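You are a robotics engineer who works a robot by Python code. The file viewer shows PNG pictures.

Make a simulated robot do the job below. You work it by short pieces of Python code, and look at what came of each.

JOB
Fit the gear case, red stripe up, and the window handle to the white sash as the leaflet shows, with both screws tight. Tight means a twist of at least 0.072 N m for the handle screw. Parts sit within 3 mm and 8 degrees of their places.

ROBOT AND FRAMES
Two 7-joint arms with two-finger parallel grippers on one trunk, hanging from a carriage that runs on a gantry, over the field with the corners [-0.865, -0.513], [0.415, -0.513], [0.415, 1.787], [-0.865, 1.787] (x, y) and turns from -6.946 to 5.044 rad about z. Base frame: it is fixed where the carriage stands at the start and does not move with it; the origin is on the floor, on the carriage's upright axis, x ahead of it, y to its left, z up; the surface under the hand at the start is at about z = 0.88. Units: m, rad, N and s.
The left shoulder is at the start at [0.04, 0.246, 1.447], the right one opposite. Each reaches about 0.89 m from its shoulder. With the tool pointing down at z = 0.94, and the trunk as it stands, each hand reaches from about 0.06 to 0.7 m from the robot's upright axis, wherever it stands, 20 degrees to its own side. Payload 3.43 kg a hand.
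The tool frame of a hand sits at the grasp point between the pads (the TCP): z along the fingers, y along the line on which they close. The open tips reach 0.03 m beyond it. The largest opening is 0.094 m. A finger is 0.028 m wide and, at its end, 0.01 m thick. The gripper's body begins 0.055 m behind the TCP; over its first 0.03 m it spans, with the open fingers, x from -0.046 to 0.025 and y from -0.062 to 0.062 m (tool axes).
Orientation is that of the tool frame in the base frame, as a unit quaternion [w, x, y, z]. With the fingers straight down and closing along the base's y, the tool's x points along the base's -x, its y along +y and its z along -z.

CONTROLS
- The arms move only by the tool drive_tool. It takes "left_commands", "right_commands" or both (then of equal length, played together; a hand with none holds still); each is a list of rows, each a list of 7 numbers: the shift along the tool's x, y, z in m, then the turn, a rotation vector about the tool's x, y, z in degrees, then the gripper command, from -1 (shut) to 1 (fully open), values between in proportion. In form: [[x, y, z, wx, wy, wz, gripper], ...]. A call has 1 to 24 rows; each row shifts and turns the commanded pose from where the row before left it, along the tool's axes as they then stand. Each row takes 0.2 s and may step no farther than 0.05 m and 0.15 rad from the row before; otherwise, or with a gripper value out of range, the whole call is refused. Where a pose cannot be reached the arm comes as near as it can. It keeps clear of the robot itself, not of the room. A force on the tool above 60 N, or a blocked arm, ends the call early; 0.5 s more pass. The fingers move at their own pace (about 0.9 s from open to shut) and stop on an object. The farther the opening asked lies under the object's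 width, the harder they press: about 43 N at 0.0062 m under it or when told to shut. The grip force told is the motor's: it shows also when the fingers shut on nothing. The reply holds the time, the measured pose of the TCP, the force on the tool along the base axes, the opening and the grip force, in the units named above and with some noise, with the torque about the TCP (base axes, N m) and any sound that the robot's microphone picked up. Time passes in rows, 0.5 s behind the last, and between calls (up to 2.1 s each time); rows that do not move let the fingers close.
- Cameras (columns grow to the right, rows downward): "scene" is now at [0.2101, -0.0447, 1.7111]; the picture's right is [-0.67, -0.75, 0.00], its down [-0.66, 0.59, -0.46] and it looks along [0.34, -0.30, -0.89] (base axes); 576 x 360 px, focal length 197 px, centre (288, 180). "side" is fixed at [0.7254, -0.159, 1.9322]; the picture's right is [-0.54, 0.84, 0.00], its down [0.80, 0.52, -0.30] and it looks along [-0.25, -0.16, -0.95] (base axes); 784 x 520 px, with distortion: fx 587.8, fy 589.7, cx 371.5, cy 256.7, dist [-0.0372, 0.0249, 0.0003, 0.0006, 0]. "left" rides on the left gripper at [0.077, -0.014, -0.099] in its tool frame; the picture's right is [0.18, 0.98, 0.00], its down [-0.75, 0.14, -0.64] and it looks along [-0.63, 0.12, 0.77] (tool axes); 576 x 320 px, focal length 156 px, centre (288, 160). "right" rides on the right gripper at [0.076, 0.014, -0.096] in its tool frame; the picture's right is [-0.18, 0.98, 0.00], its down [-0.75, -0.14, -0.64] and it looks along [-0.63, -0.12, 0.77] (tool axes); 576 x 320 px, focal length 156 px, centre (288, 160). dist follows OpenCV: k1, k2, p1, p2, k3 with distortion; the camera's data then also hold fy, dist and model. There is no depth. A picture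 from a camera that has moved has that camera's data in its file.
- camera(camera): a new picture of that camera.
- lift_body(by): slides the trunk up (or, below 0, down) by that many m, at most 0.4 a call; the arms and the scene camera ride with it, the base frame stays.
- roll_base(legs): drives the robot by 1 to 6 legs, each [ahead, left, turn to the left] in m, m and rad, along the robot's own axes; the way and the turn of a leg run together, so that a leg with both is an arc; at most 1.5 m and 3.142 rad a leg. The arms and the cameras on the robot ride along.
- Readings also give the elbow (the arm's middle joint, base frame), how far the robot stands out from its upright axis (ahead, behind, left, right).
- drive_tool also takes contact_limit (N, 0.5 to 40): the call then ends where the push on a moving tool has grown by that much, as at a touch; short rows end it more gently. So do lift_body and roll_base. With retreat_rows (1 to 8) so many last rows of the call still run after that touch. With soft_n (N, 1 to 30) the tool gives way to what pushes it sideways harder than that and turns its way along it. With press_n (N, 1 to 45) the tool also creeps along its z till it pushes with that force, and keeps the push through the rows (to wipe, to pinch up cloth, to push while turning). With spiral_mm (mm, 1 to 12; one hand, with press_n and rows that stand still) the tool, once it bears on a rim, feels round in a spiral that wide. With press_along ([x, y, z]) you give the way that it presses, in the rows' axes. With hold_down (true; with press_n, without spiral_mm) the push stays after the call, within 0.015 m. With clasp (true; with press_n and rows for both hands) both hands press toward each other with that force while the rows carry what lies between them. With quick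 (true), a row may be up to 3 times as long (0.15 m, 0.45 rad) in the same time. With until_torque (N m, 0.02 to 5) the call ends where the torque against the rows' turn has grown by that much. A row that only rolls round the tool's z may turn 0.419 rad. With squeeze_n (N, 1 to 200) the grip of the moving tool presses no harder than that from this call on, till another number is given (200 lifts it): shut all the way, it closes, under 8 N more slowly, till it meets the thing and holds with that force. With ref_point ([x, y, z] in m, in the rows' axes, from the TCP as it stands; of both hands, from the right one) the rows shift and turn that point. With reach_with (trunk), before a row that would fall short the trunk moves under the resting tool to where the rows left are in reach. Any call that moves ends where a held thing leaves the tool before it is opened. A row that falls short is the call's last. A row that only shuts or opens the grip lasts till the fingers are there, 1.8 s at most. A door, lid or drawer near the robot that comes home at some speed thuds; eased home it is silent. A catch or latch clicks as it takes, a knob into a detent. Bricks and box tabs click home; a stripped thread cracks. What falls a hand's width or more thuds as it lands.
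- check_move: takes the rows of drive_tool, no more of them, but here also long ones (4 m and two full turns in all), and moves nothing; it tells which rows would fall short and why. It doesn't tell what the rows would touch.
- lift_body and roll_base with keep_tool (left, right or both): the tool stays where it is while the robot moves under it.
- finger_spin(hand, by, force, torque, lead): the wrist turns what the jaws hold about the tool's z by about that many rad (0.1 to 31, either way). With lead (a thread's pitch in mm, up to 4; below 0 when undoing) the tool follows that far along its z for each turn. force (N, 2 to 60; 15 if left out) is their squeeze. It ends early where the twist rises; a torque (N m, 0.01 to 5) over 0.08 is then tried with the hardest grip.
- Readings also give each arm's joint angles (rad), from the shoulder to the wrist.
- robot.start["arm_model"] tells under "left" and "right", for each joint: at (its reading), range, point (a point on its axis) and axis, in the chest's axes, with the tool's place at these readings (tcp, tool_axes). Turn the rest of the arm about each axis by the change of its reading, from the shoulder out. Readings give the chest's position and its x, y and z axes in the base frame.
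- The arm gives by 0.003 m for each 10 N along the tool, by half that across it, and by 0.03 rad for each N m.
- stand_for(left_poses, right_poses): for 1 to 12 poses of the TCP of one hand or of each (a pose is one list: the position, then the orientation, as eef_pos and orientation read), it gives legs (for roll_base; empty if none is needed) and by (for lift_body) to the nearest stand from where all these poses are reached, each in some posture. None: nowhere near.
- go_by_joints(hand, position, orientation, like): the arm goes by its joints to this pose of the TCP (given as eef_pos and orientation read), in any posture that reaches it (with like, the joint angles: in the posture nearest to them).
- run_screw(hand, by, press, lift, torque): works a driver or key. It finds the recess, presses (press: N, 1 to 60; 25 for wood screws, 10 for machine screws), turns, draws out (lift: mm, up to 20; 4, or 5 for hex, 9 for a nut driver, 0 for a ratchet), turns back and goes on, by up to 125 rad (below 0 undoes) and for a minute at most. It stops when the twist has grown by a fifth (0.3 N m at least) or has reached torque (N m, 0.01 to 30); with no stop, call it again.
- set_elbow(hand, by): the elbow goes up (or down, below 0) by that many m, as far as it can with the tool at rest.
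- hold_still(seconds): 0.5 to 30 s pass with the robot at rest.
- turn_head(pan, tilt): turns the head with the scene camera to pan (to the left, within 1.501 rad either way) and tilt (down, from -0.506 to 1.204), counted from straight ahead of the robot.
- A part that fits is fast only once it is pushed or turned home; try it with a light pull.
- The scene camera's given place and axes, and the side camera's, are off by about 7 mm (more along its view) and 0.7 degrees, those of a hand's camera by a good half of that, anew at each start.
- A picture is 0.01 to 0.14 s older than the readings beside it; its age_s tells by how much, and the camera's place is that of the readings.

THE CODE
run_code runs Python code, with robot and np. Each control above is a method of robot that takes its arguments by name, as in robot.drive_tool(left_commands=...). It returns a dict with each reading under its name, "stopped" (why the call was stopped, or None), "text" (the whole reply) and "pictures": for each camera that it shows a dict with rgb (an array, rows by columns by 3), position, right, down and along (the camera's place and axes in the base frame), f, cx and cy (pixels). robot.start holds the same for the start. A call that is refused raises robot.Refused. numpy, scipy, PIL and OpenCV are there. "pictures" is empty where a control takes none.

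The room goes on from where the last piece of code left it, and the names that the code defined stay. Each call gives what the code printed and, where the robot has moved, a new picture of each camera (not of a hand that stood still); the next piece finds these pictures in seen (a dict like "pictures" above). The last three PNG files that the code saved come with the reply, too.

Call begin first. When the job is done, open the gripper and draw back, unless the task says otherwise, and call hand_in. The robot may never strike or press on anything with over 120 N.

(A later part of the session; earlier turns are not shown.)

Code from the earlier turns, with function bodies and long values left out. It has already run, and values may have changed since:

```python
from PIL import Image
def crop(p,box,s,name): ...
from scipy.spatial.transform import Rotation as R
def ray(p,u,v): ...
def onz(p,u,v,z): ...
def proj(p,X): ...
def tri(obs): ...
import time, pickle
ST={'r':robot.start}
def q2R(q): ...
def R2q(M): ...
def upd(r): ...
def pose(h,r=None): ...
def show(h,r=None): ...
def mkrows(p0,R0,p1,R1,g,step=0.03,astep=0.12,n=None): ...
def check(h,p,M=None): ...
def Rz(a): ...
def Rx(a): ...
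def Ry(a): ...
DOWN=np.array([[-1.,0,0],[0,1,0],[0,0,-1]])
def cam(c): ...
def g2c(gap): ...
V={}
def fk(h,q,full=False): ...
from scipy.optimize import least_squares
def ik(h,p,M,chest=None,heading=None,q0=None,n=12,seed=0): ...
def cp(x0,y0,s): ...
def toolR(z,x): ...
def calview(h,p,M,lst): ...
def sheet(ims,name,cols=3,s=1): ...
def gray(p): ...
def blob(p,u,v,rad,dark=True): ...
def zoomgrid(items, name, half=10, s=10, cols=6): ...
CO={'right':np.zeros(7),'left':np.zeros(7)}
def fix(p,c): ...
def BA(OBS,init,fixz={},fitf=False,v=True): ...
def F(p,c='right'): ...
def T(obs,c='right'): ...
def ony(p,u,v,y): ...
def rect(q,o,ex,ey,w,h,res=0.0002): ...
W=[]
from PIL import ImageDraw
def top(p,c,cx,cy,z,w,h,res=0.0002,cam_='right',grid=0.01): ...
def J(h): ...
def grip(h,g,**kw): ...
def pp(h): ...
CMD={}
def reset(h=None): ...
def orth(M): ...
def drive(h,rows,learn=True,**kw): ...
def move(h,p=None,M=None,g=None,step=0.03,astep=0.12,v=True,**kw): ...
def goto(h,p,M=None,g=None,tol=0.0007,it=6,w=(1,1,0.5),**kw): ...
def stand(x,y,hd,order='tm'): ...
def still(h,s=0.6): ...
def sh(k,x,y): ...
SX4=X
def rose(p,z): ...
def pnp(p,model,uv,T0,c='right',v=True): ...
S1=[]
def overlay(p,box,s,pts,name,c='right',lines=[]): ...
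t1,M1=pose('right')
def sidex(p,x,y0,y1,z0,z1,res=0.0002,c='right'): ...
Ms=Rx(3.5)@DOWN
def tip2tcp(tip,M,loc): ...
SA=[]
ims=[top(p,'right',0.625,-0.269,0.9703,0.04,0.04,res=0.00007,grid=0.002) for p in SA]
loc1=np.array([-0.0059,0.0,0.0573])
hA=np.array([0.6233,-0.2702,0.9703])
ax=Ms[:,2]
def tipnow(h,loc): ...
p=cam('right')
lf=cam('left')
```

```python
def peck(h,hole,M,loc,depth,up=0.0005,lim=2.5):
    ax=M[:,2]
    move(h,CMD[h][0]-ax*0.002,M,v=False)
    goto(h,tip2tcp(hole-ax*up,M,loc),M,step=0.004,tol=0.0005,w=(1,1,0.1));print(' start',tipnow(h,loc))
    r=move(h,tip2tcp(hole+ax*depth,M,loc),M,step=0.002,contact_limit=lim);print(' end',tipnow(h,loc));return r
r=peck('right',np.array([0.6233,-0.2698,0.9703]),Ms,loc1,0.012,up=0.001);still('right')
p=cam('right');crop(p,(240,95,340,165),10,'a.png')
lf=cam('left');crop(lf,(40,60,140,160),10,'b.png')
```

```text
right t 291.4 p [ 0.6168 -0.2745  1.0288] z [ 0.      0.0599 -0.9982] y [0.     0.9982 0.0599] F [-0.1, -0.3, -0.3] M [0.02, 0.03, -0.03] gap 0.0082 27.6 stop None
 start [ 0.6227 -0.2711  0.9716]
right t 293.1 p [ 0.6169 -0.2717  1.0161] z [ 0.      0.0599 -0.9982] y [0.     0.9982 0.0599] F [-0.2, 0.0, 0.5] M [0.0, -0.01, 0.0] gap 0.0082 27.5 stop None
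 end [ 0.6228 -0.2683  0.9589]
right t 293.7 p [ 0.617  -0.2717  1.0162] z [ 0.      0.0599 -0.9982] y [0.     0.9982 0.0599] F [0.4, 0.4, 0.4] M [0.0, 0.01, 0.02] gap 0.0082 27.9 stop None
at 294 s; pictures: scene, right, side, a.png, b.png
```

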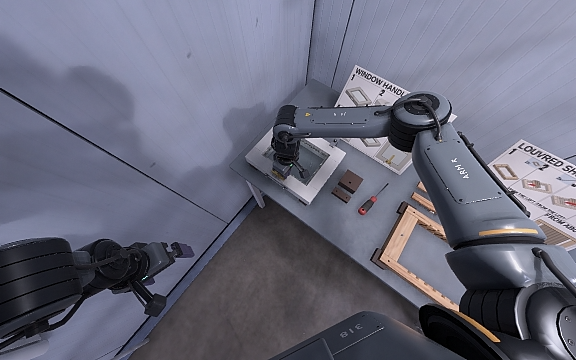

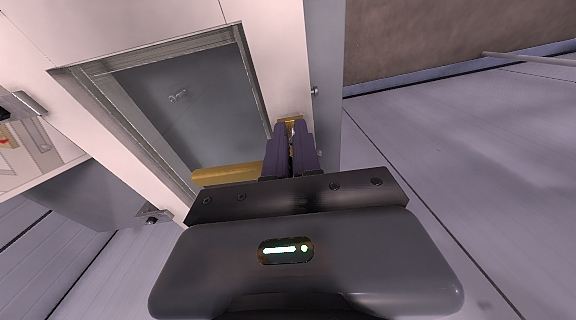

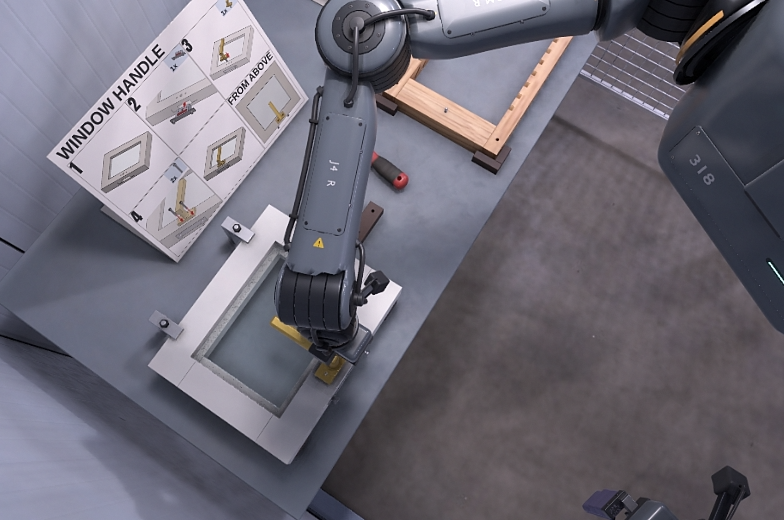

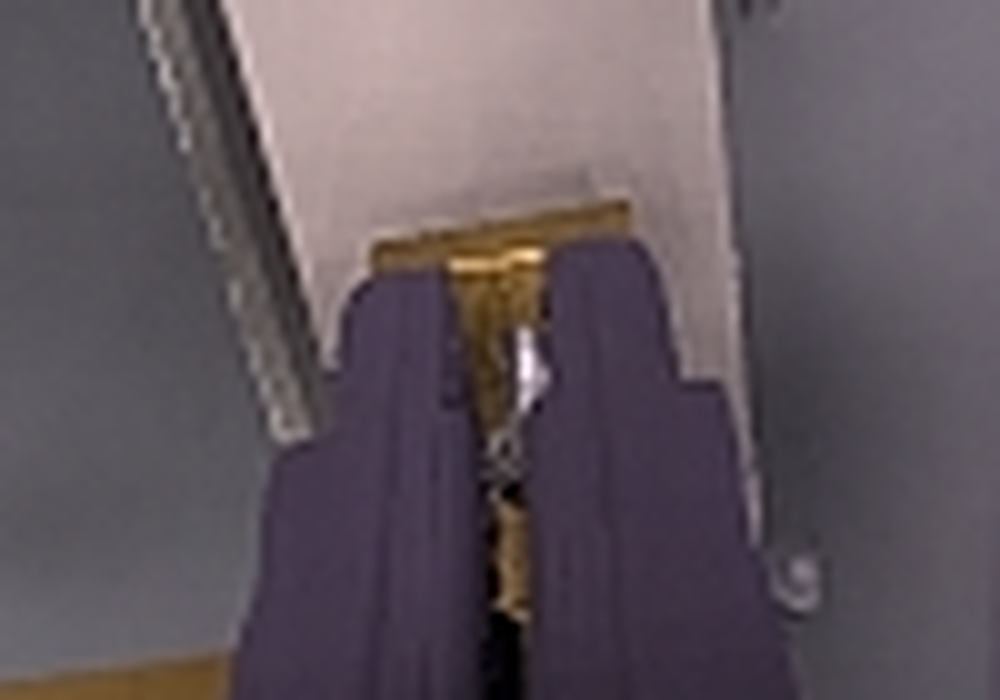

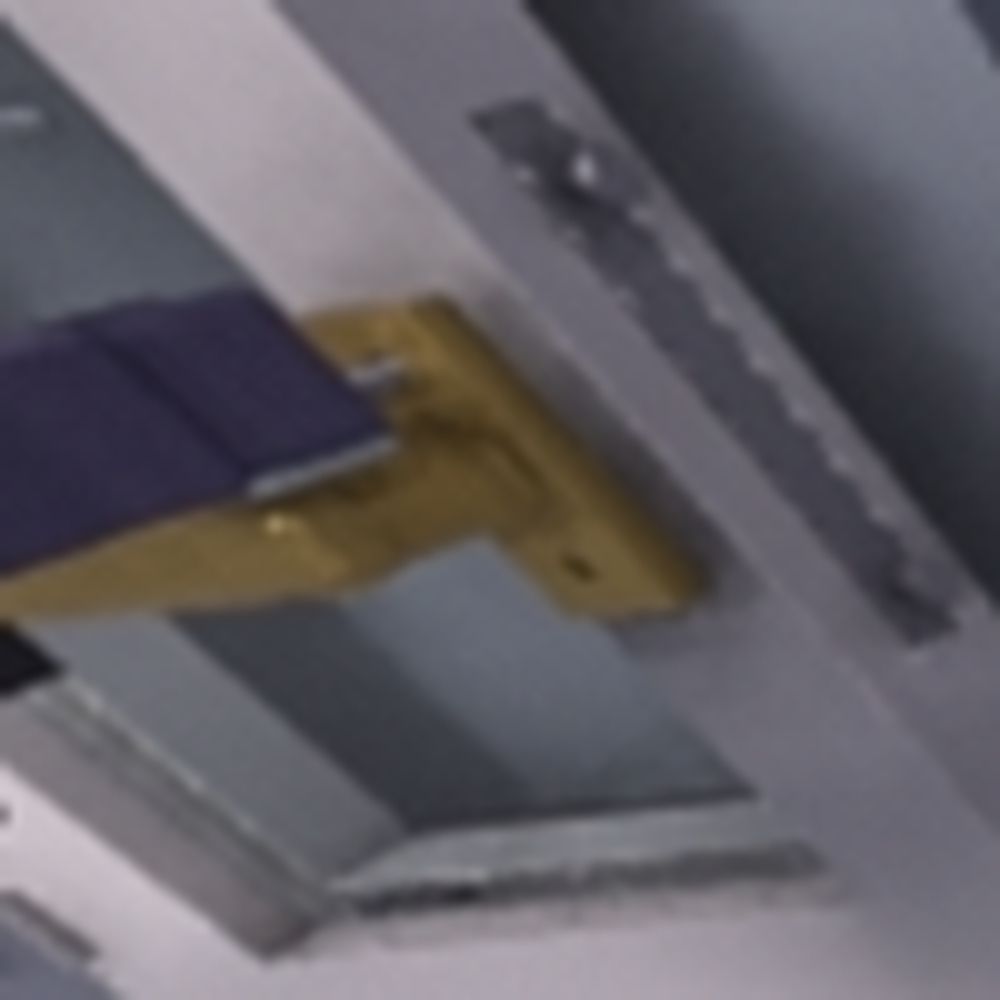

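```python
hA=np.array([0.6233,-0.2696,0.9703])
r=move('right',tip2tcp(hA+ax*0.0235,Ms,loc1),Ms,step=0.002,contact_limit=3);print(tipnow('right',loc1));still('right')
if tipnow('right',loc1)[2]<0.953:
    grip('right',g2c(0.018))
    move('right',CMD['right'][0]+[-0.003,0,0.008],Ms,step=0.004)
    move('right',[0.61,-0.272,1.05],DOWN,step=0.01)
    SB=[];calview('right',[0.625,-0.268,1.055],DOWN,SB)
    crop(SB[-1],(240,80,340,160),10,'a.png')
lf=cam('left');crop(lf,(40,60,140,160),10,'b.png')
```

```text
right t 295.2 p [ 0.6182 -0.2738  1.005 ] z [ 0.      0.0599 -0.9982] y [0.     0.9982 0.0599] F [-0.1, 0.2, 0.2] M [0.04, 0.02, -0.03] gap 0.0082 27.4 stop None
[ 0.6241 -0.2704  0.9478]
right t 295.8 p [ 0.6183 -0.2738  1.0052] z [ 0.      0.0599 -0.9982] y [0.     0.9982 0.0599] F [0.1, 0.1, -0.3] M [0.03, 0.03, -0.03] gap 0.0082 28.4 stop None
right t 296.6 p [ 0.6191 -0.2729  1.005 ] z [ 0.      0.0599 -0.9982] y [0.     0.9982 0.0599] F [-0.2, -0.2, 0.4] M [0.0, -0.02, 0.02] gap 0.018 0.1 stop None
right t 297.7 p [ 0.615  -0.2718  1.0127] z [ 0.      0.0599 -0.9982] y [0.     0.9982 0.0599] F [0.7, 0.7, 0.2] M [-0.01, 0.01, -0.01] gap 0.018 0.1 stop None
right t 298.9 p [ 0.6096 -0.2723  1.0494] z [ 0.004  0.006 -1.   ] y [-0.     1.     0.006] F [0.2, 0.8, 0.3] M [0.01, 0.0, -0.03] gap 0.018 0.0 stop None
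[ 0.6235 -0.2686  1.0548] [ 1.45  0.42 -1.81  1.46 -1.27 -0.07  2.08] []
at 300 s; pictures: scene, right, side, a.png, b.png
```

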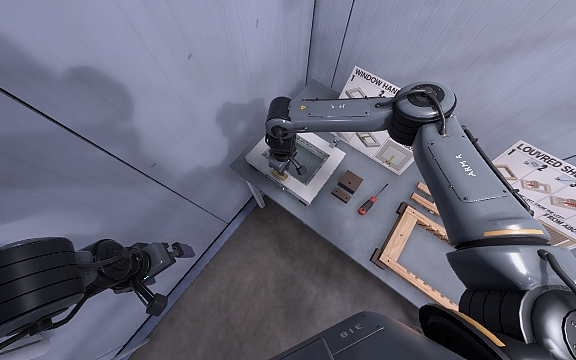

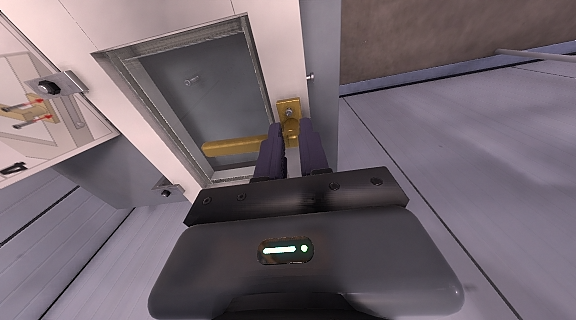

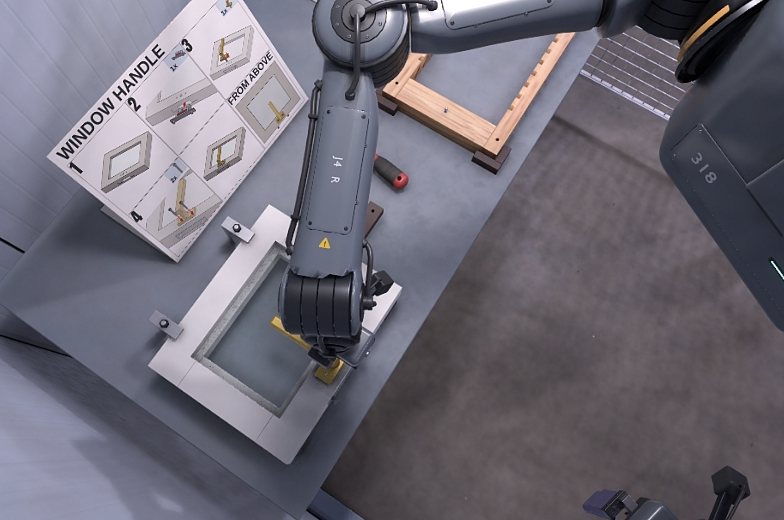

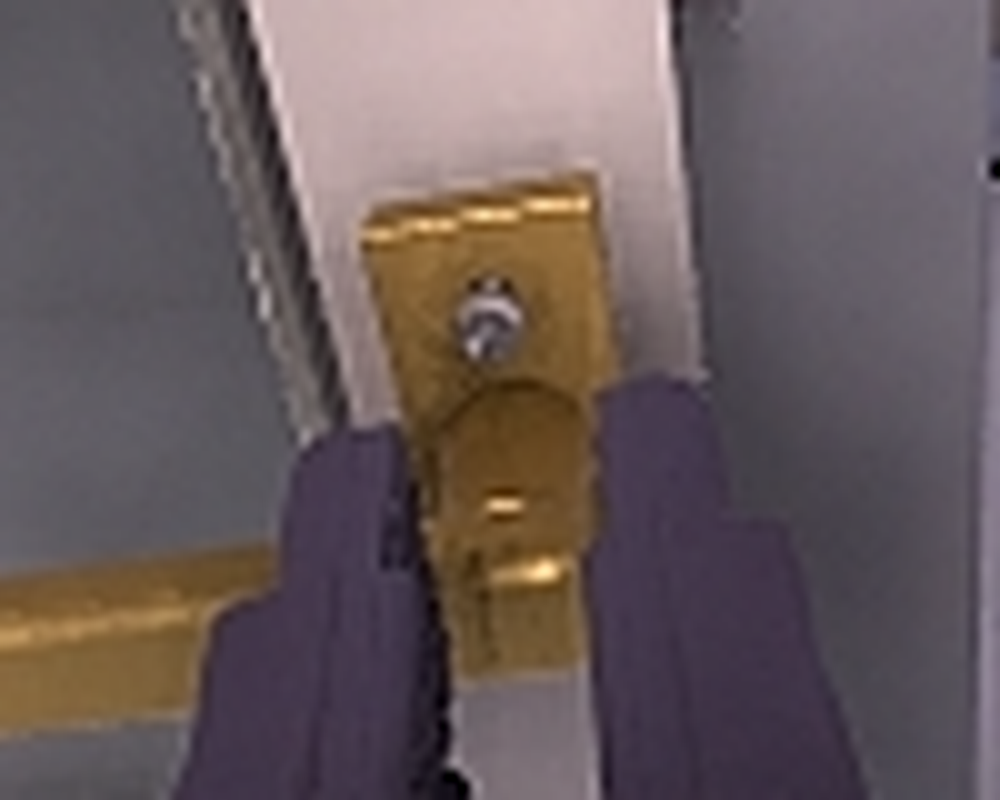

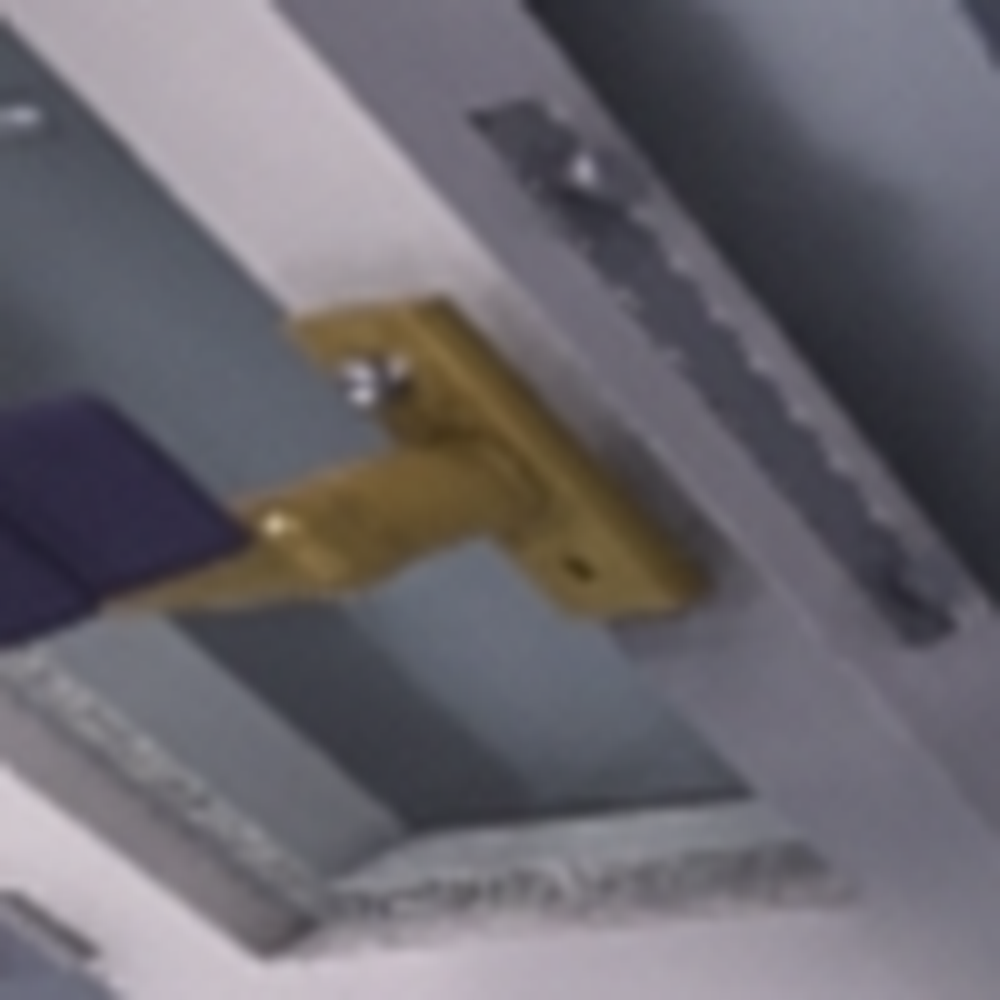

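```python
move('right',[0.56,-0.30,1.15],Rz(60)@DOWN,g=1.0)
print('table edge',onz(F(V['j']),200+660/4,0,0.88),onz(F(V['j']),200+600/4,670/4,0.88),onz(F(W[0]),188,335/6,0.88),onz(F(W[0]),388,45/6,0.88))
LS=0.41
def sweep_pose(th,tip,z=0.8958,pitch=0.0):
    # tip: xy of the far end of the sweeping face; th deg from -y toward +x
    M=Rz(th)@Ry(90)@Rz(90)@Rz(180)@DOWN
    M=M@Rz(pitch)
    return np.array([tip[0],tip[1],z])-M@np.array([-LS,0,0.018]),M
PV=np.array([0.56,-0.2436])
def dv(th): return np.array([np.sin(np.radians(th)),-np.cos(np.radians(th))])
path=[sweep_pose(0,[0.56,-0.22]),sweep_pose(0,[0.56,-0.35]),sweep_pose(0,[0.56,-0.47])]+[sweep_pose(th,PV+dv(th)*0.21) for th in [20,40,60]]+[sweep_pose(70,[0.755,-0.28]),sweep_pose(80,[0.755,-0.22])]
for p_,M_ in path: print(p_,M_[:,2])
def ikpath(h,path,chest,hd,q0=None,n=6):
    sols=ik(h,*path[0],chest=chest,heading=hd,n=n,q0=q0)
    best=None
    for s in sols[:3]:
        qs=[s];ok=True
        for p_,M_ in path[1:]:
            o=ik(h,p_,M_,chest=chest,heading=hd,q0=qs[-1][1],n=1)
            if not o or np.abs(o[0][1]-qs[-1][1]).max()>1.2: ok=False;break
            qs.append(o[0])
        if ok:
            m=min(o[0] for o in qs)
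            if best is None or m>best[0]: best=(m,qs)
    return best
t0=time.time()
for hd in [-90,-60,-30]:
  for cx,cy in [(0.25,0.35),(0.35,0.35),(0.25,0.2),(0.35,0.2),(0.2,0.05)]:
    for cz in [1.3]:
        b=ikpath('left',path,[cx,cy,cz],hd,n=4)
        if b: print(hd,cx,cy,cz,round(b[0],2),'elbow xmax',round(max(o[2][0] for o in b[1]),2),np.round(b[1][0][1],2),np.round(b[1][2][1],2),np.round(b[1][-1][1],2))
print(time.time()-t0)
```

```text
right t 302.2 p [ 0.5613 -0.3003  1.1499] z [ 0.0045  0.0003 -1.    ] y [-0.866   0.5    -0.0037] F [0.1, 0.2, 0.6] M [-0.01, 0.02, 0.01] gap 0.0938 0.0 stop None
table edge [ 0.652  -0.1847  0.88  ] [ 0.8825 -0.1844  0.88  ] [ 0.328  -0.1848  0.88  ] [ 0.5912 -0.1852  0.88  ]
[0.578  0.19   0.8958] [-1.  0. -0.]
[0.578  0.06   0.8958] [-1.  0. -0.]
[ 0.578  -0.06    0.8958] [-1.  0. -0.]
[ 0.5085 -0.0495  0.8958] [-0.9397 -0.342  -0.    ]
[ 0.4452 -0.0788  0.8958] [-0.766  -0.6428 -0.    ]
[ 0.3958 -0.128   0.8958] [-0.5   -0.866 -0.   ]
[ 0.3759 -0.1229  0.8958] [-0.342  -0.9397 -0.    ]
[ 0.3544 -0.1311  0.8958] [-0.1736 -0.9848 -0.    ]
-90 0.25 0.35 1.3 0.55 elbow xmax 0.83 [-0.13  1.46 -1.08  1.73 -0.21  1.31  1.73] [ 0.74  1.03 -1.42  1.13 -0.71  1.45  1.74] [-0.14  0.34 -0.74  1.75  0.61  0.04  1.78]
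-90 0.35 0.35 1.3 0.55 elbow xmax 0.92 [-0.1   1.36 -1.09  1.91 -0.19  1.04  1.77] [ 0.51  0.95 -1.06  1.33 -0.76  1.15  1.8 ] [-0.03  0.15 -0.92  1.6   0.75  0.04  1.69]
-90 0.25 0.2 1.3 0.51 elbow xmax 0.83 [-0.21  1.52 -1.42  1.79 -0.03  1.3   1.48] [ 0.09  1.29 -0.94  1.55 -0.69  1.31  1.61] [-0.44  0.46 -0.9   1.96  0.83  0.22  1.68]
-90 0.35 0.2 1.3 0.49 elbow xmax 0.93 [-0.22  1.43 -1.41  1.97 -0.05  1.03  1.48] [-0.08  1.16 -0.73  1.74 -0.61  1.03  1.74] [-0.38  0.21 -1.    1.82  0.84  0.24  1.53]
-90 0.2 0.05 1.3 0.4 elbow xmax 0.78 [-0.42  1.43 -1.57  1.54 -0.01  1.46  1.15] [-0.15  1.52 -1.2   1.65 -0.15  1.44  1.63] [-0.75  0.64 -0.99  2.02  1.04  0.52  1.76]
-60 0.25 0.35 1.3 0.16 elbow xmax 0.79 [ 1.04  0.88 -1.89  1.42 -0.89  1.35  1.48] [ 1.01  0.14 -1.91  0.3  -0.06  1.84  2.41] [ 0.19  0.11 -1.08  1.44  0.37  0.05  1.82]
-60 0.35 0.35 1.3 0.33 elbow xmax 0.87 [ 0.75  0.89 -1.54  1.64 -0.84  1.05  1.65] [ 1.07  0.2  -1.83  0.71 -0.56  1.49  1.98] [ 0.2  -0.07 -1.26  1.29  0.55  0.04  1.8 ]
-60 0.25 0.2 1.3 0.41 elbow xmax 0.81 [ 0.97  1.14 -1.98  1.63 -1.05  1.26  1.15] [ 1.1   0.65 -1.91  1.15 -0.77  1.47  1.66] [-0.12  0.38 -1.11  1.82  0.44  0.11  1.68]
-60 0.35 0.2 1.3 0.57 elbow xmax 0.88 [ 0.53  1.17 -1.54  1.86 -0.9   0.98  1.39] [ 0.88  0.65 -1.59  1.37 -0.84  1.14  1.72] [-0.13  0.18 -1.26  1.69  0.57  0.12  1.56]
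-60 0.2 0.05 1.3 0.0 elbow xmax 0.76 [ 1.14  1.13 -2.57  1.46 -1.31  1.42  0.45] [ 1.2   0.92 -2.2   1.38 -0.88  1.5   1.32] [-0.28  0.77 -1.25  2.03  0.68  0.3   1.74]
-30 0.35 0.2 1.3 0.31 elbow xmax 0.82 [ 1.15  0.53 -2.1   1.55 -0.99  1.22  1.4 ] [ 1.13 -0.09 -2.15  0.83 -0.41  1.57  2.05] [-0.07  0.07 -1.36  1.57  0.14  0.1   1.53]
-30 0.2 0.05 1.3 0.0 elbow xmax 0.68 [ 1.18  0.75 -2.57  1.21  1.13  1.95  2.98] [ 1.26  0.25 -2.39  0.95 -0.11  1.79  2.1 ] [-0.15  0.59 -1.07  1.94 -0.07  0.23  1.69]
19.31189274787903
at 302 s; pictures: scene, right, side
```

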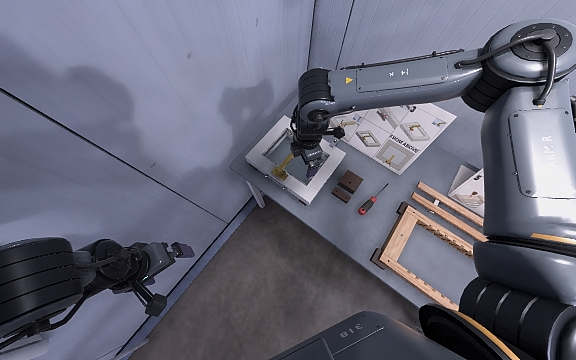

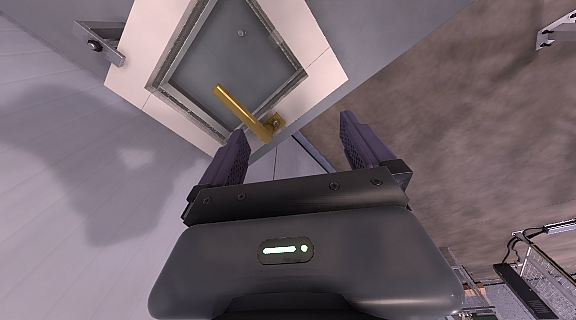

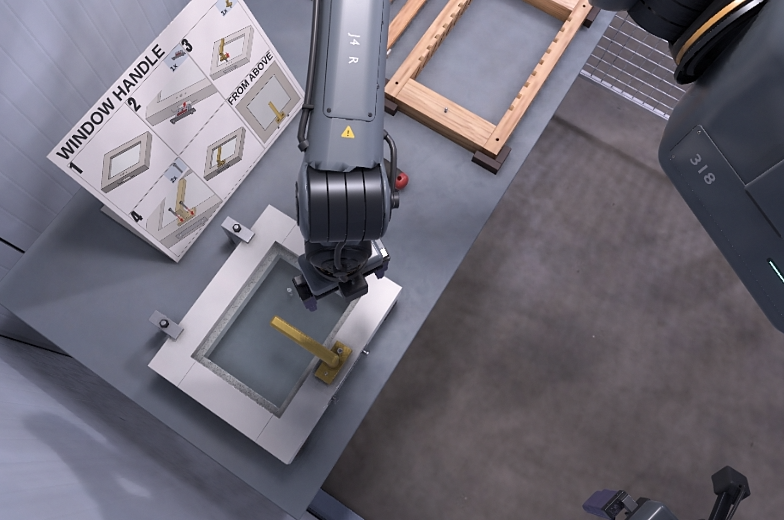

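```python
Mk=Rz(180)@DOWN
print('pick')
for o in ik('left',[0.115,-0.556,0.928],Mk,chest=[0.05,-0.02,1.38],heading=-90): print(o)
print('carry')
for o in ik('left',[0.5,-0.1,1.08],Mk,chest=[0.2,0.2,1.38],heading=-90): print(o)
def interp(a,b,n):
    rv=R.from_matrix(a[1].T@b[1]).as_rotvec()
    return [(np.array(a[0])+(np.array(b[0])-a[0])*k/n,a[1]@R.from_rotvec(rv*k/n).as_matrix()) for k in range(1,n+1)]
A_=(np.array([0.5,-0.1,1.08]),Mk)
for nm,B_ in dict(mid=(np.array([0.5,-0.05,1.05]),Rz(-30)@path[0][1])).items():
    pth=[A_]+interp(A_,B_,6)+interp(B_,path[0],4)
    b=ikpath('left',pth,[0.2,0.2,1.33],-90,n=8)
    if b:
        for o,(p_,M_) in zip(b[1],pth): print(round(o[0],2),np.round(o[1],2),o[2],'tip',p_+M_@[-LS,0,0.02])
```

```text
pick
(np.float64(0.33972302401063126), array([ 1.4192,  0.1429, -1.97  ,  1.143 , -1.1264,  0.0318,  1.0376]), array([ 0.3159, -0.3938,  1.3167]))
(np.float64(0.25337348002976756), array([ 0.4125, -0.126 , -0.4014,  1.3194,  0.2826, -1.7538, -1.4321]), array([ 0.2414, -0.2205,  1.085 ]))
carry
(np.float64(0.060208854241704746), array([ 1.9327,  1.1905, -2.1274,  2.4531, -1.3295, -0.0823,  1.2154]), array([0.751 , 0.0135, 1.4178]))
(np.float64(0.046667528272010816), array([-0.7481,  2.2205,  0.4003,  2.4666, -0.9323, -0.0341,  1.2515]), array([ 0.7087, -0.0071,  1.5177]))
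0.01 [ 2.17  1.19 -2.18  2.51 -1.38  0.09  1.26] [0.7511 0.0259 1.3998] tip [ 0.09 -0.1   1.06]
0.09 [ 2.08  1.24 -2.14  2.36 -1.37  0.33  1.22] [0.7577 0.0332 1.3818] tip [ 0.0945 -0.1486  1.1041]
0.1 [ 1.99  1.26 -2.13  2.21 -1.36  0.55  1.19] [0.7602 0.0344 1.3679] tip [ 0.113  -0.2054  1.1321]
0.12 [ 1.9   1.26 -2.15  2.06 -1.35  0.77  1.18] [0.7606 0.0322 1.3549] tip [ 0.1438 -0.2643  1.1411]
0.14 [ 1.79  1.25 -2.18  1.94 -1.32  0.99  1.18] [0.7597 0.0281 1.3407] tip [ 0.1841 -0.3193  1.1297]
0.19 [ 1.67  1.24 -2.21  1.83 -1.28  1.21  1.19] [0.7583 0.0245 1.3244] tip [ 0.2301 -0.3645  1.0985]
0.28 [ 1.53  1.24 -2.23  1.76 -1.19  1.43  1.27] [0.7585 0.0272 1.3054] tip [ 0.2777 -0.3951  1.05  ]
0.28 [ 1.06  1.41 -1.87  1.79 -1.19  1.32  1.19] [0.7762 0.0923 1.2818] tip [ 0.3441 -0.3611  1.0115]
0.43 [ 0.47  1.49 -1.49  1.77 -1.04  1.3   1.12] [0.7815 0.1315 1.2795] tip [ 0.4136 -0.3209  0.9729]
0.65 [ 0.02  1.5  -1.3   1.69 -0.76  1.36  1.11] [0.7818 0.1507 1.2747] tip [ 0.4852 -0.2739  0.9344]
0.55 [-0.27  1.43 -1.28  1.55 -0.33  1.45  1.26] [0.7778 0.1714 1.2543] tip [ 0.558  -0.22    0.8958]
at 302 s; pictures: none, as the robot has not moved
```

```python
def rf(p):
    x,y,h=ST['r']['robot x, y, heading'];return np.array([x,y,0])+Rz(np.degrees(h))@np.array(p)
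def rfR(M): return Rz(np.degrees(ST['r']['robot x, y, heading'][2]))@M
move('right',rf([0.40,-0.33,1.24]),rfR(Rz(130)@DOWN));J('right')
pl=rf([0.45,0.17,1.2]);Ml=rfR(Rz(270)@DOWN)
sol=ik('left',pl,Ml,q0=[1.9,0.5,-2.1,2.0,-1.2,0.1,1.0])
for o in sol: print(o)
like=[o[1] for o in sol if o[1][0]>1 and o[1][2]<0][0]
r=upd(robot.go_by_joints(hand='left',position=[float(x) for x in pl],orientation=R2q(Ml),like=[float(x) for x in like]));reset();show('left');J('left')
stand(0.12,0.08,-0.532)
stand(0.05,0.0,-np.pi/2)
print(ST['r']['text'])
```

```text
right t 304.0 p [ 0.426  -0.3856  1.2416] z [ 0.0056  0.0005 -1.    ] y [-0.9865 -0.1634 -0.0056] F [0.1, 0.3, 0.4] M [0.03, 0.02, 0.0] gap 0.0938 0.0 stop None
right [ 2.22  1.08 -2.17  2.14 -1.4   0.23  0.3 ] elbow [0.1496, -0.4563, 1.5446] []
(np.float64(0.32064868406960967), array([ 2.0407,  0.5583, -2.1327,  1.9678, -1.1454,  0.2521,  1.3508]), array([0.7267, 0.2906, 1.571 ]))
(np.float64(4.440892098500626e-16), array([-1.1371,  2.5656,  1.0586,  1.9628, -1.1896,  0.2345,  1.3381]), array([0.7304, 0.2938, 1.5611]))
left t 309.3 p [0.7231 0.0209 1.2007] z [ 0.0007  0.0027 -1.    ] y [ 0.8624 -0.5062 -0.0007] F [0.0, -0.4, 0.7] M [0.01, 0.02, 0.05] gap 0.0939 0.1 stop None
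left [ 2.    0.58 -2.08  1.96 -1.2   0.23  1.34] elbow [0.729, 0.2944, 1.5593] []
stand [0.1222, 0.0783, -0.536] None [0.1211, 0.0819, 1.45]
stand [0.0463, 0.0073, -1.597] None [0.0478, 0.0073, 1.45]
time_s: 314.9
left_eef_pos: [0.2045, -0.4478, 1.1999]
left_orientation: [-0.001, 1.0, -0.014, 0.001]
left_wrist_force: [0.5, 0.2, -0.2]
left_moment: [0.0, 0.0, 0.02]
left_finger_gap: 0.0939
left_finger_force: 0.0
left_joint angles: [1.997, 0.576, -2.075, 1.96, -1.197, 0.229, 1.337]
left_elbow: [0.4487, -0.3229, 1.5584]
right_eef_pos: [-0.2928, -0.3837, 1.2424]
right_orientation: [0.0, -0.327, 0.945, -0.002]
right_wrist_force: [-1.0, 0.5, 0.1]
right_moment: [0.01, 0.0, -0.03]
right_finger_gap: 0.0938
right_finger_force: 0.0
right_joint angles: [2.218, 1.079, -2.169, 2.145, -1.4, 0.234, 0.305]
right_elbow: [-0.4902, -0.1756, 1.5469]
trunk travel left (down, up): [-0.604, 0.177]
robot x, y, heading: [0.0463, 0.0073, -1.597]
stands out: [0.511, 0.094, 0.485, 0.612]
chest position: [0.0478, 0.0073, 1.45]
chest axes: [[-0.0256, -0.9997, 0.0], [0.9997, -0.0256, -0.0001], [0.0001, 0.0, 1.0]]
head pan, tilt: [-0.398, 1.201]
at 315 s; pictures: scene, right, left, side
```

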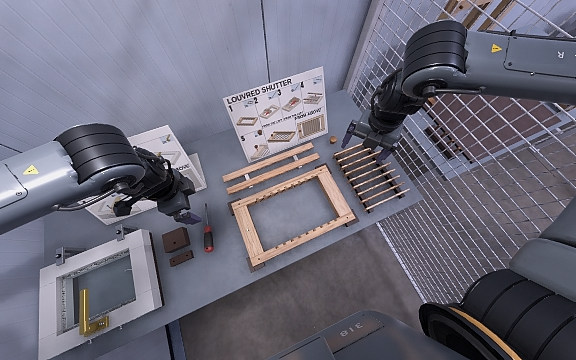

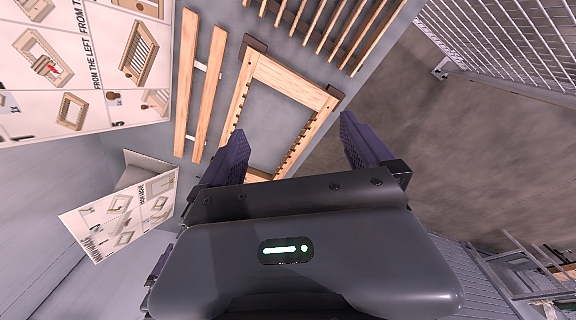

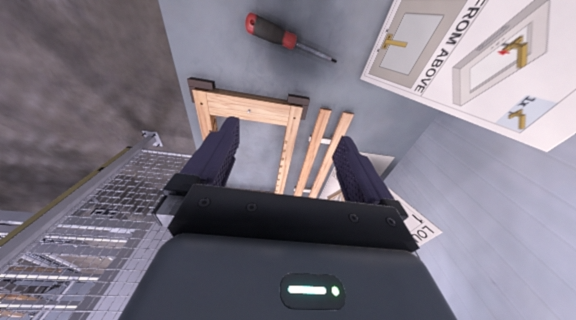

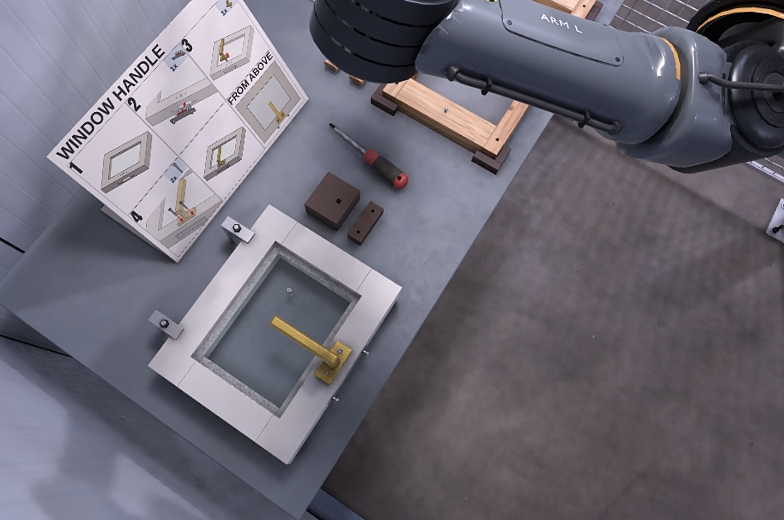

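```python
r=upd(robot.lift_body(by=-0.06));reset();print(r['chest position'])
LC=[]
calview('left',[0.36,-0.38,1.02],Rz(180)@DOWN,LC)
calview('left',[0.40,-0.40,1.02],Rz(270)@DOWN,LC)
calview('left',[0.40,-0.36,1.02],Rz(90)@DOWN,LC)
calview('left',[0.42,-0.38,1.02],Rz(20)@DOWN,LC)
items=[]
for k,p in enumerate(LC):
    for n in ['holdA','holdB','FL','BL','s2']:
        u,v=proj(p,SX4[n])
        if 8<u<568 and 8<v<312: items.append((p,u,v,f'{n} {k}'))
zoomgrid(items,'a.png',half=20,s=6,cols=6)
sheet(LC,'b.png',cols=2,s=1.3)
```

```text
[0.0478, 0.0063, 1.3912]
[ 0.36   -0.3794  1.0182] [ 1.75  1.07 -2.17  2.09 -1.14 -0.13  0.98] []
[ 0.4003 -0.3993  1.0201] [ 1.64  1.15 -2.02  1.97 -1.2  -0.12  2.4 ] []
['left hand out of reach, approached as far as the arm can: row 7 (row 7: joint 5, 7 at its end (1 is at the shoulder); short by 0.003 m and 0.122 rad)']
[ 0.403  -0.3913  1.0186] [ 1.01  1.19 -1.25  1.96 -1.45 -0.27  3.  ] ['left hand out of reach, approached as far as the arm can: row 7 (row 7: joint 5, 7 at its end (1 is at the shoulder); short by 0.003 m and 0.122 rad)']
['left hand out of reach, approached as far as the arm can: row 1 (row 1: joint 5, 7 at its end (1 is at the shoulder); short by 0.001 m and 0.105 rad)']
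[ 0.4032 -0.3907  1.0177] [ 0.99  1.19 -1.22  1.96 -1.46 -0.26  3.01] ['left hand out of reach, approached as far as the arm can: row 1 (row 1: joint 5, 7 at its end (1 is at the shoulder); short by 0.001 m and 0.105 rad)']
at 326 s; pictures: scene, right, left, side, a.png, b.png
```

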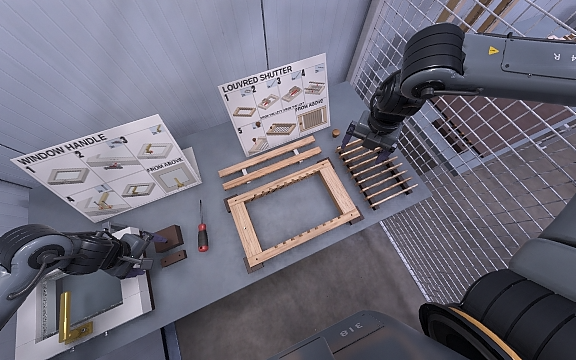

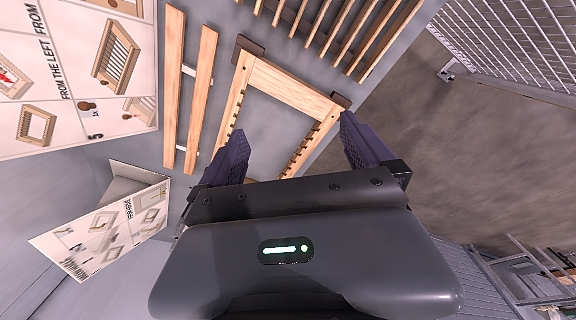

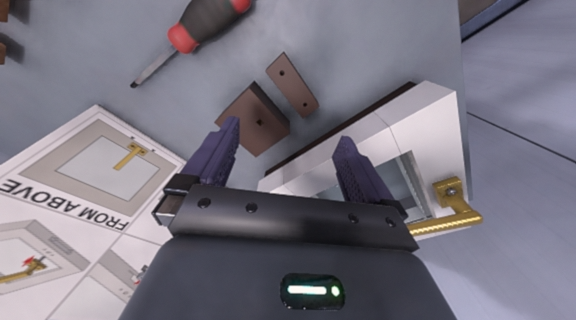

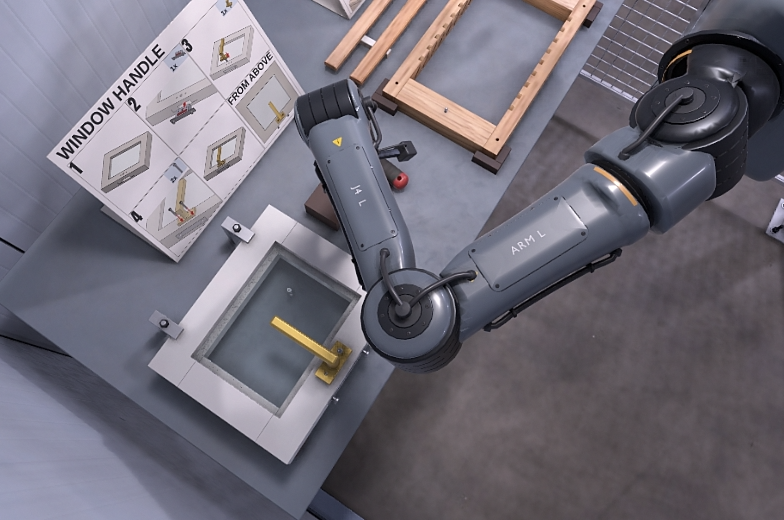

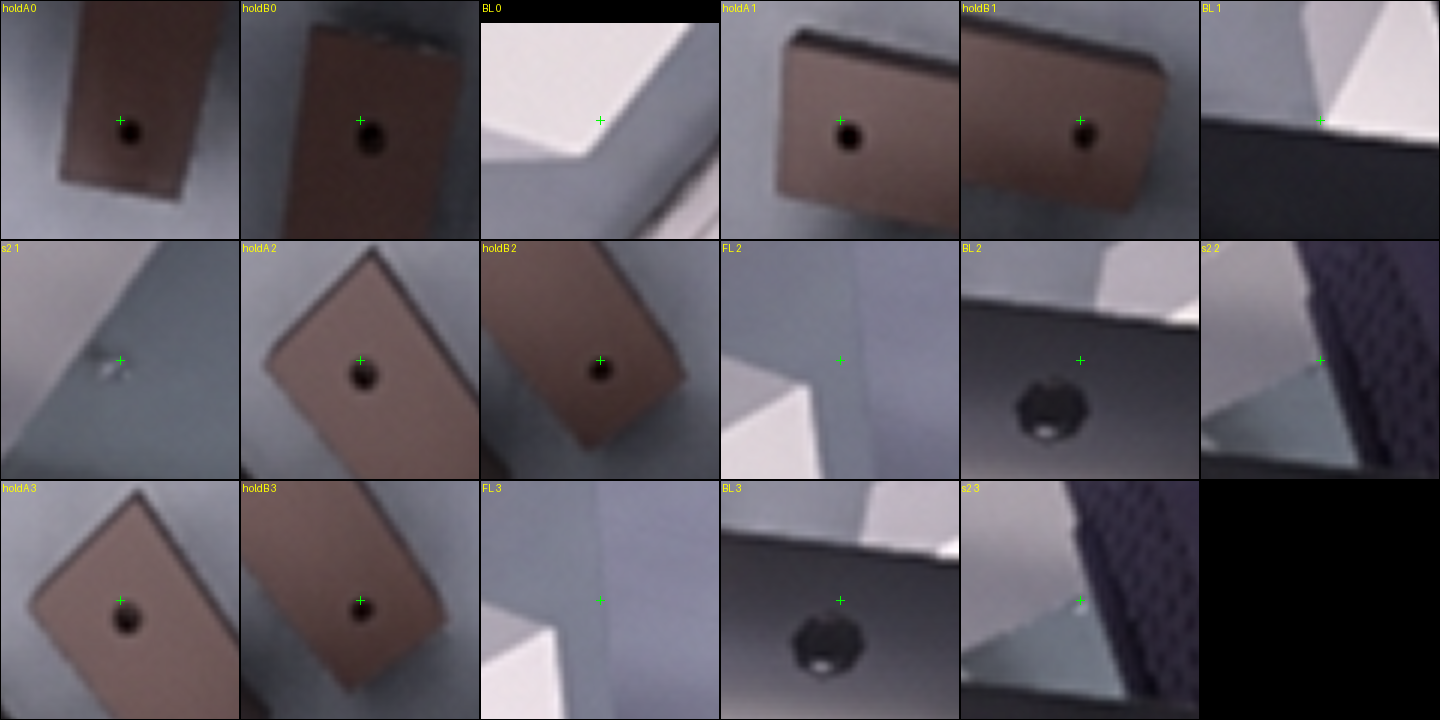

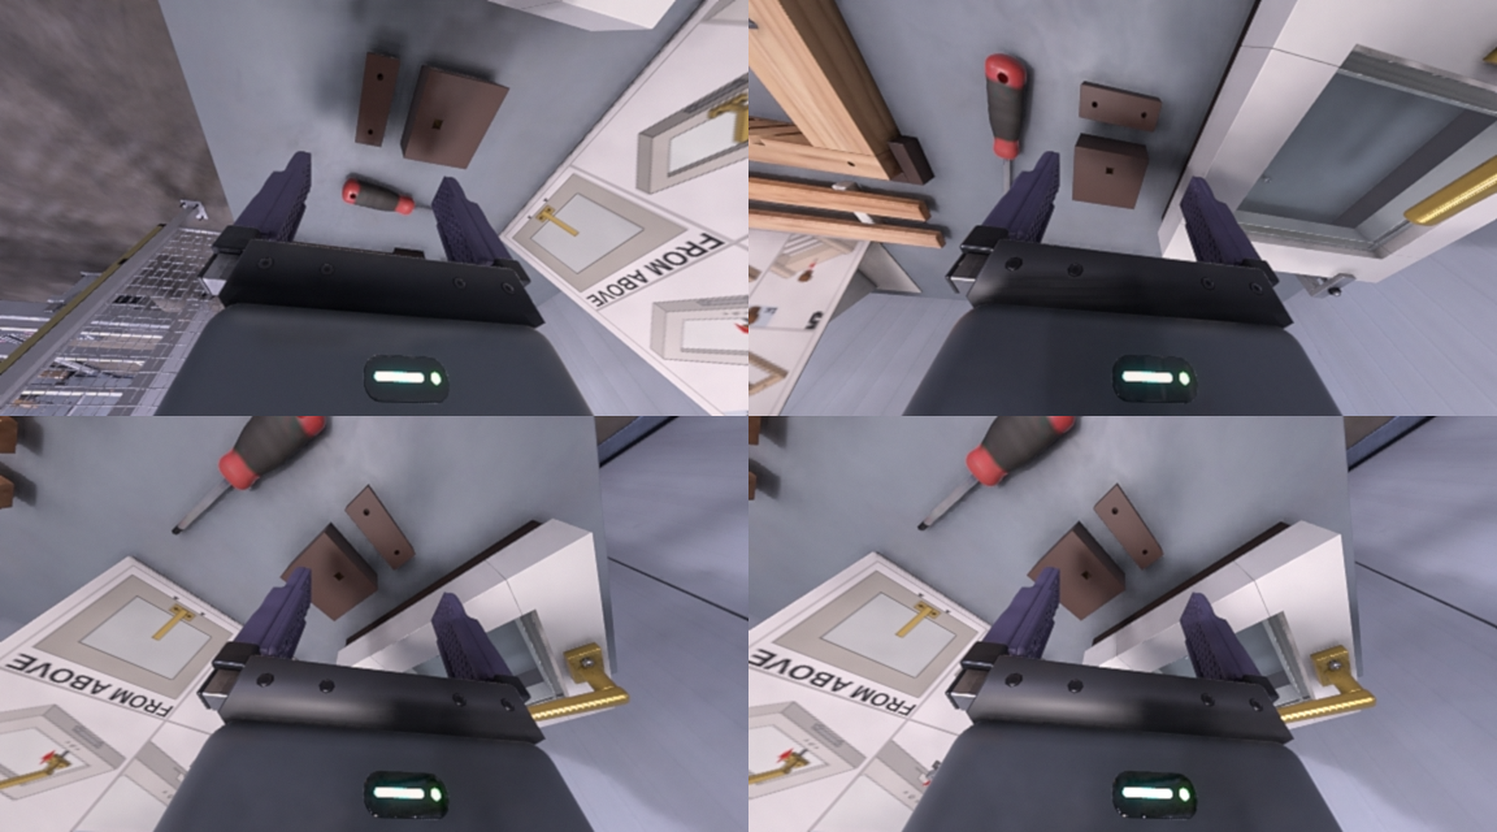

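```python
move('left',[0.39,-0.38,1.03],Rz(230)@DOWN,v=False)
calview('left',[0.40,-0.36,1.02],Rz(110)@DOWN,LC)
OL=[]
for k,(x,y) in {2:(584-480,156),9:(808-720,385-240),14:(555-480,628-480)}.items():
    p,u,v,lab=items[k];OL.append((p,lab.split()[0],(u+(x-120)/6,v+(y-120)/6)))
for k in [0,1,2,4]:
    for n in ['holdA','holdB']:
        u,v=proj(LC[k],SX4[n]);b=blob(LC[k],u+1,v+2.3,5);OL.append((LC[k],n,b))
tip=np.array([0.2483,-0.5516,0.8872]);SX4['tip']=tip
OL.append((LC[2],'tip',(174/1.3,(533-416)/1.3)))
def fitcam(O,X,sig=(0.01,0.01)):
    def f(c): return np.r_[np.concatenate([proj(fix(p,np.r_[c,0]),X[n])-np.array(uv) for p,n,uv in O]),c[:3]/sig[0]*0.5,c[3:]/sig[1]*0.5]
    s=least_squares(f,np.zeros(6),x_scale=0.01);print(s.x,np.round(s.fun[:-6],1));return np.r_[s.x,0]
CO['left']=fitcam(OL,SX4)
move('left',[0.25,-0.48,1.03],Mk);J('left')
goto('left',[0.115,-0.556,0.97],Mk,g=g2c(0.046),it=1);J('left')
p=cam('left');t,M=pose('left')
overlay(p,(200,60,400,200),6,[],'a.png',c='left',lines=[[[0.145,-0.541,0.91],[0.145,-0.571,0.91],[0.0,-0.571,0.91],[0.0,-0.541,0.91],[0.145,-0.541,0.91]]]);
```

```text
[ 0.3997 -0.3609  1.0215] [ 1.35  1.26 -1.7   2.08 -1.31 -0.22 -0.39] []
[-0.0014 -0.0073 -0.0063 -0.0317  0.0016  0.0044] [-2.4  1.6  1.1 -0.1  3.1 -0.5 -1.2 -0.7 -1.3 -0.3 -0.7 -0.9 -0.6 -1.2 -0.  -0.3  0.  -0.6  2.4  2.2 -0.3 -0.4  0.4  0.5]
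left t 336.0 p [ 0.2491 -0.4808  1.0289] z [-0.004  0.    -1.   ] y [-0.004 -1.     0.   ] F [-0.6, -0.1, -0.1] M [0.02, -0.01, -0.02] gap 0.0939 0.0 stop None
left [ 1.58  0.68 -1.88  1.72 -1.26 -0.04  1.06] elbow [0.4748, -0.3303, 1.3833] []
left t 338.4 p [ 0.1157 -0.5567  0.9701] z [ 0.     0.002 -1.   ] y [-0.002 -1.    -0.002] F [0.3, 0.0, -0.3] M [0.02, 0.03, -0.07] gap 0.0458 0.0 stop None
left [ 1.46  0.17 -1.92  1.1  -1.2   0.06  0.99] elbow [0.3125, -0.3767, 1.3362] []
at 338 s; pictures: scene, left, side, a.png
```

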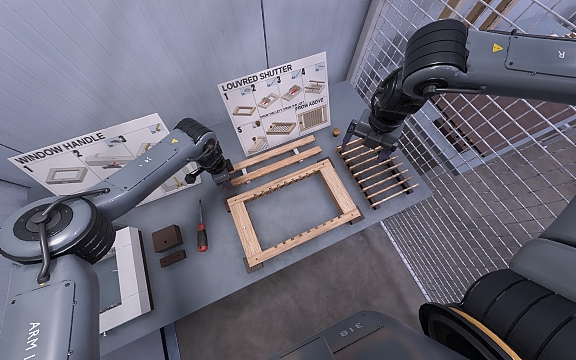

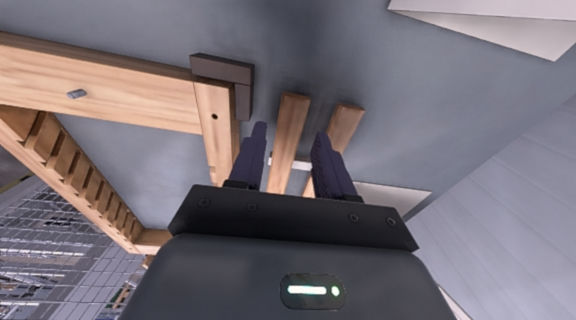

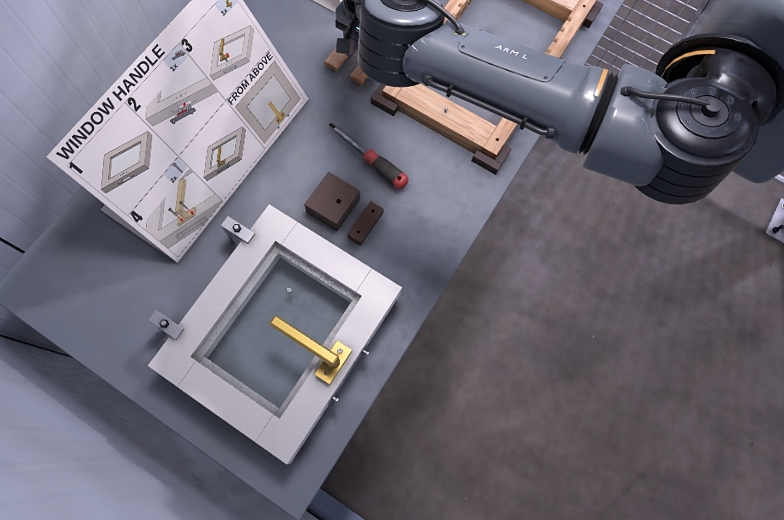

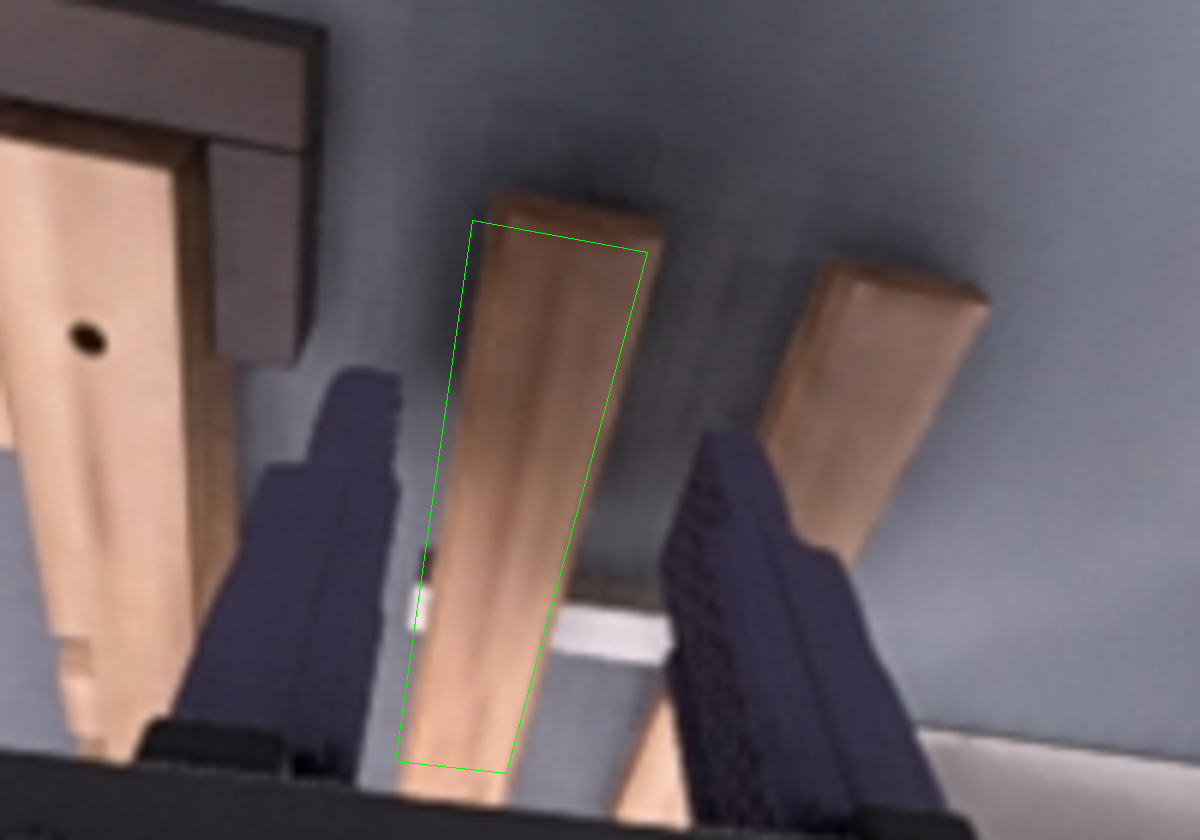

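```python
a=cp(200,60,6)
pL=p;XL=dict(SX4)
tt,MM=pose('left')
XL['f1']=tt+MM@[0.012,-0.0229,0.0295];XL['f2']=tt+MM@[0.012,0.0229,0.0295]
print(proj(F(p,'left'),XL['f1']),a(403,375),proj(F(p,'left'),XL['f2']),a(705,432))
def fit2(O,X,fixed):
    def f(x):
        c=np.r_[x[:6],x[9]];off=x[6:9]
        return np.r_[np.concatenate([(proj(fix(p,c),X[n]+(0 if n in fixed else off))-np.array(uv))*(2 if n in fixed else 1) for p,n,uv in O]),x[:3]/0.01*0.5,x[3:6]/0.01*0.5,off/0.003*0.5,x[9]*1000]
    s=least_squares(f,np.zeros(10),x_scale=0.01);print(s.x,np.round(s.fun[:-10],1));return s.x
x=fit2(OL+[(pL,'f1',a(403,375)),(pL,'f2',a(705,432))],XL,['f1','f2'])
CO['left']=np.r_[x[:6],0]
print([onz(F(pL,'left'),*a(*uv),0.909) for uv in [(490,215),(665,243),(400,795),(505,803)]])
```

```text
[266.8778 126.1648] (267.1666666666667, 122.5) [314.8328 133.9183] (317.5, 132.0)
[-0.0039  0.0007 -0.0005  0.0124  0.0134 -0.0021  0.0007 -0.0015 -0.002  -0.0002] [-1.5 -0.3 -0.2  0.3  1.8 -0.2  0.4 -1.1  1.  -1.2  0.3 -0.   0.1  0.2  0.2  0.6 -0.2  0.7  2.9  1.5  0.3 -1.9 -0.9  0.2  0.3  1.  -1.7 -0.5]
[array([ 0.1436, -0.5431,  0.909 ]), array([ 0.1447, -0.5728,  0.909 ]), array([-0.0077, -0.5447,  0.909 ]), array([-0.0058, -0.5726,  0.909 ])]
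at 338 s; pictures: none, as the robot has not moved
```

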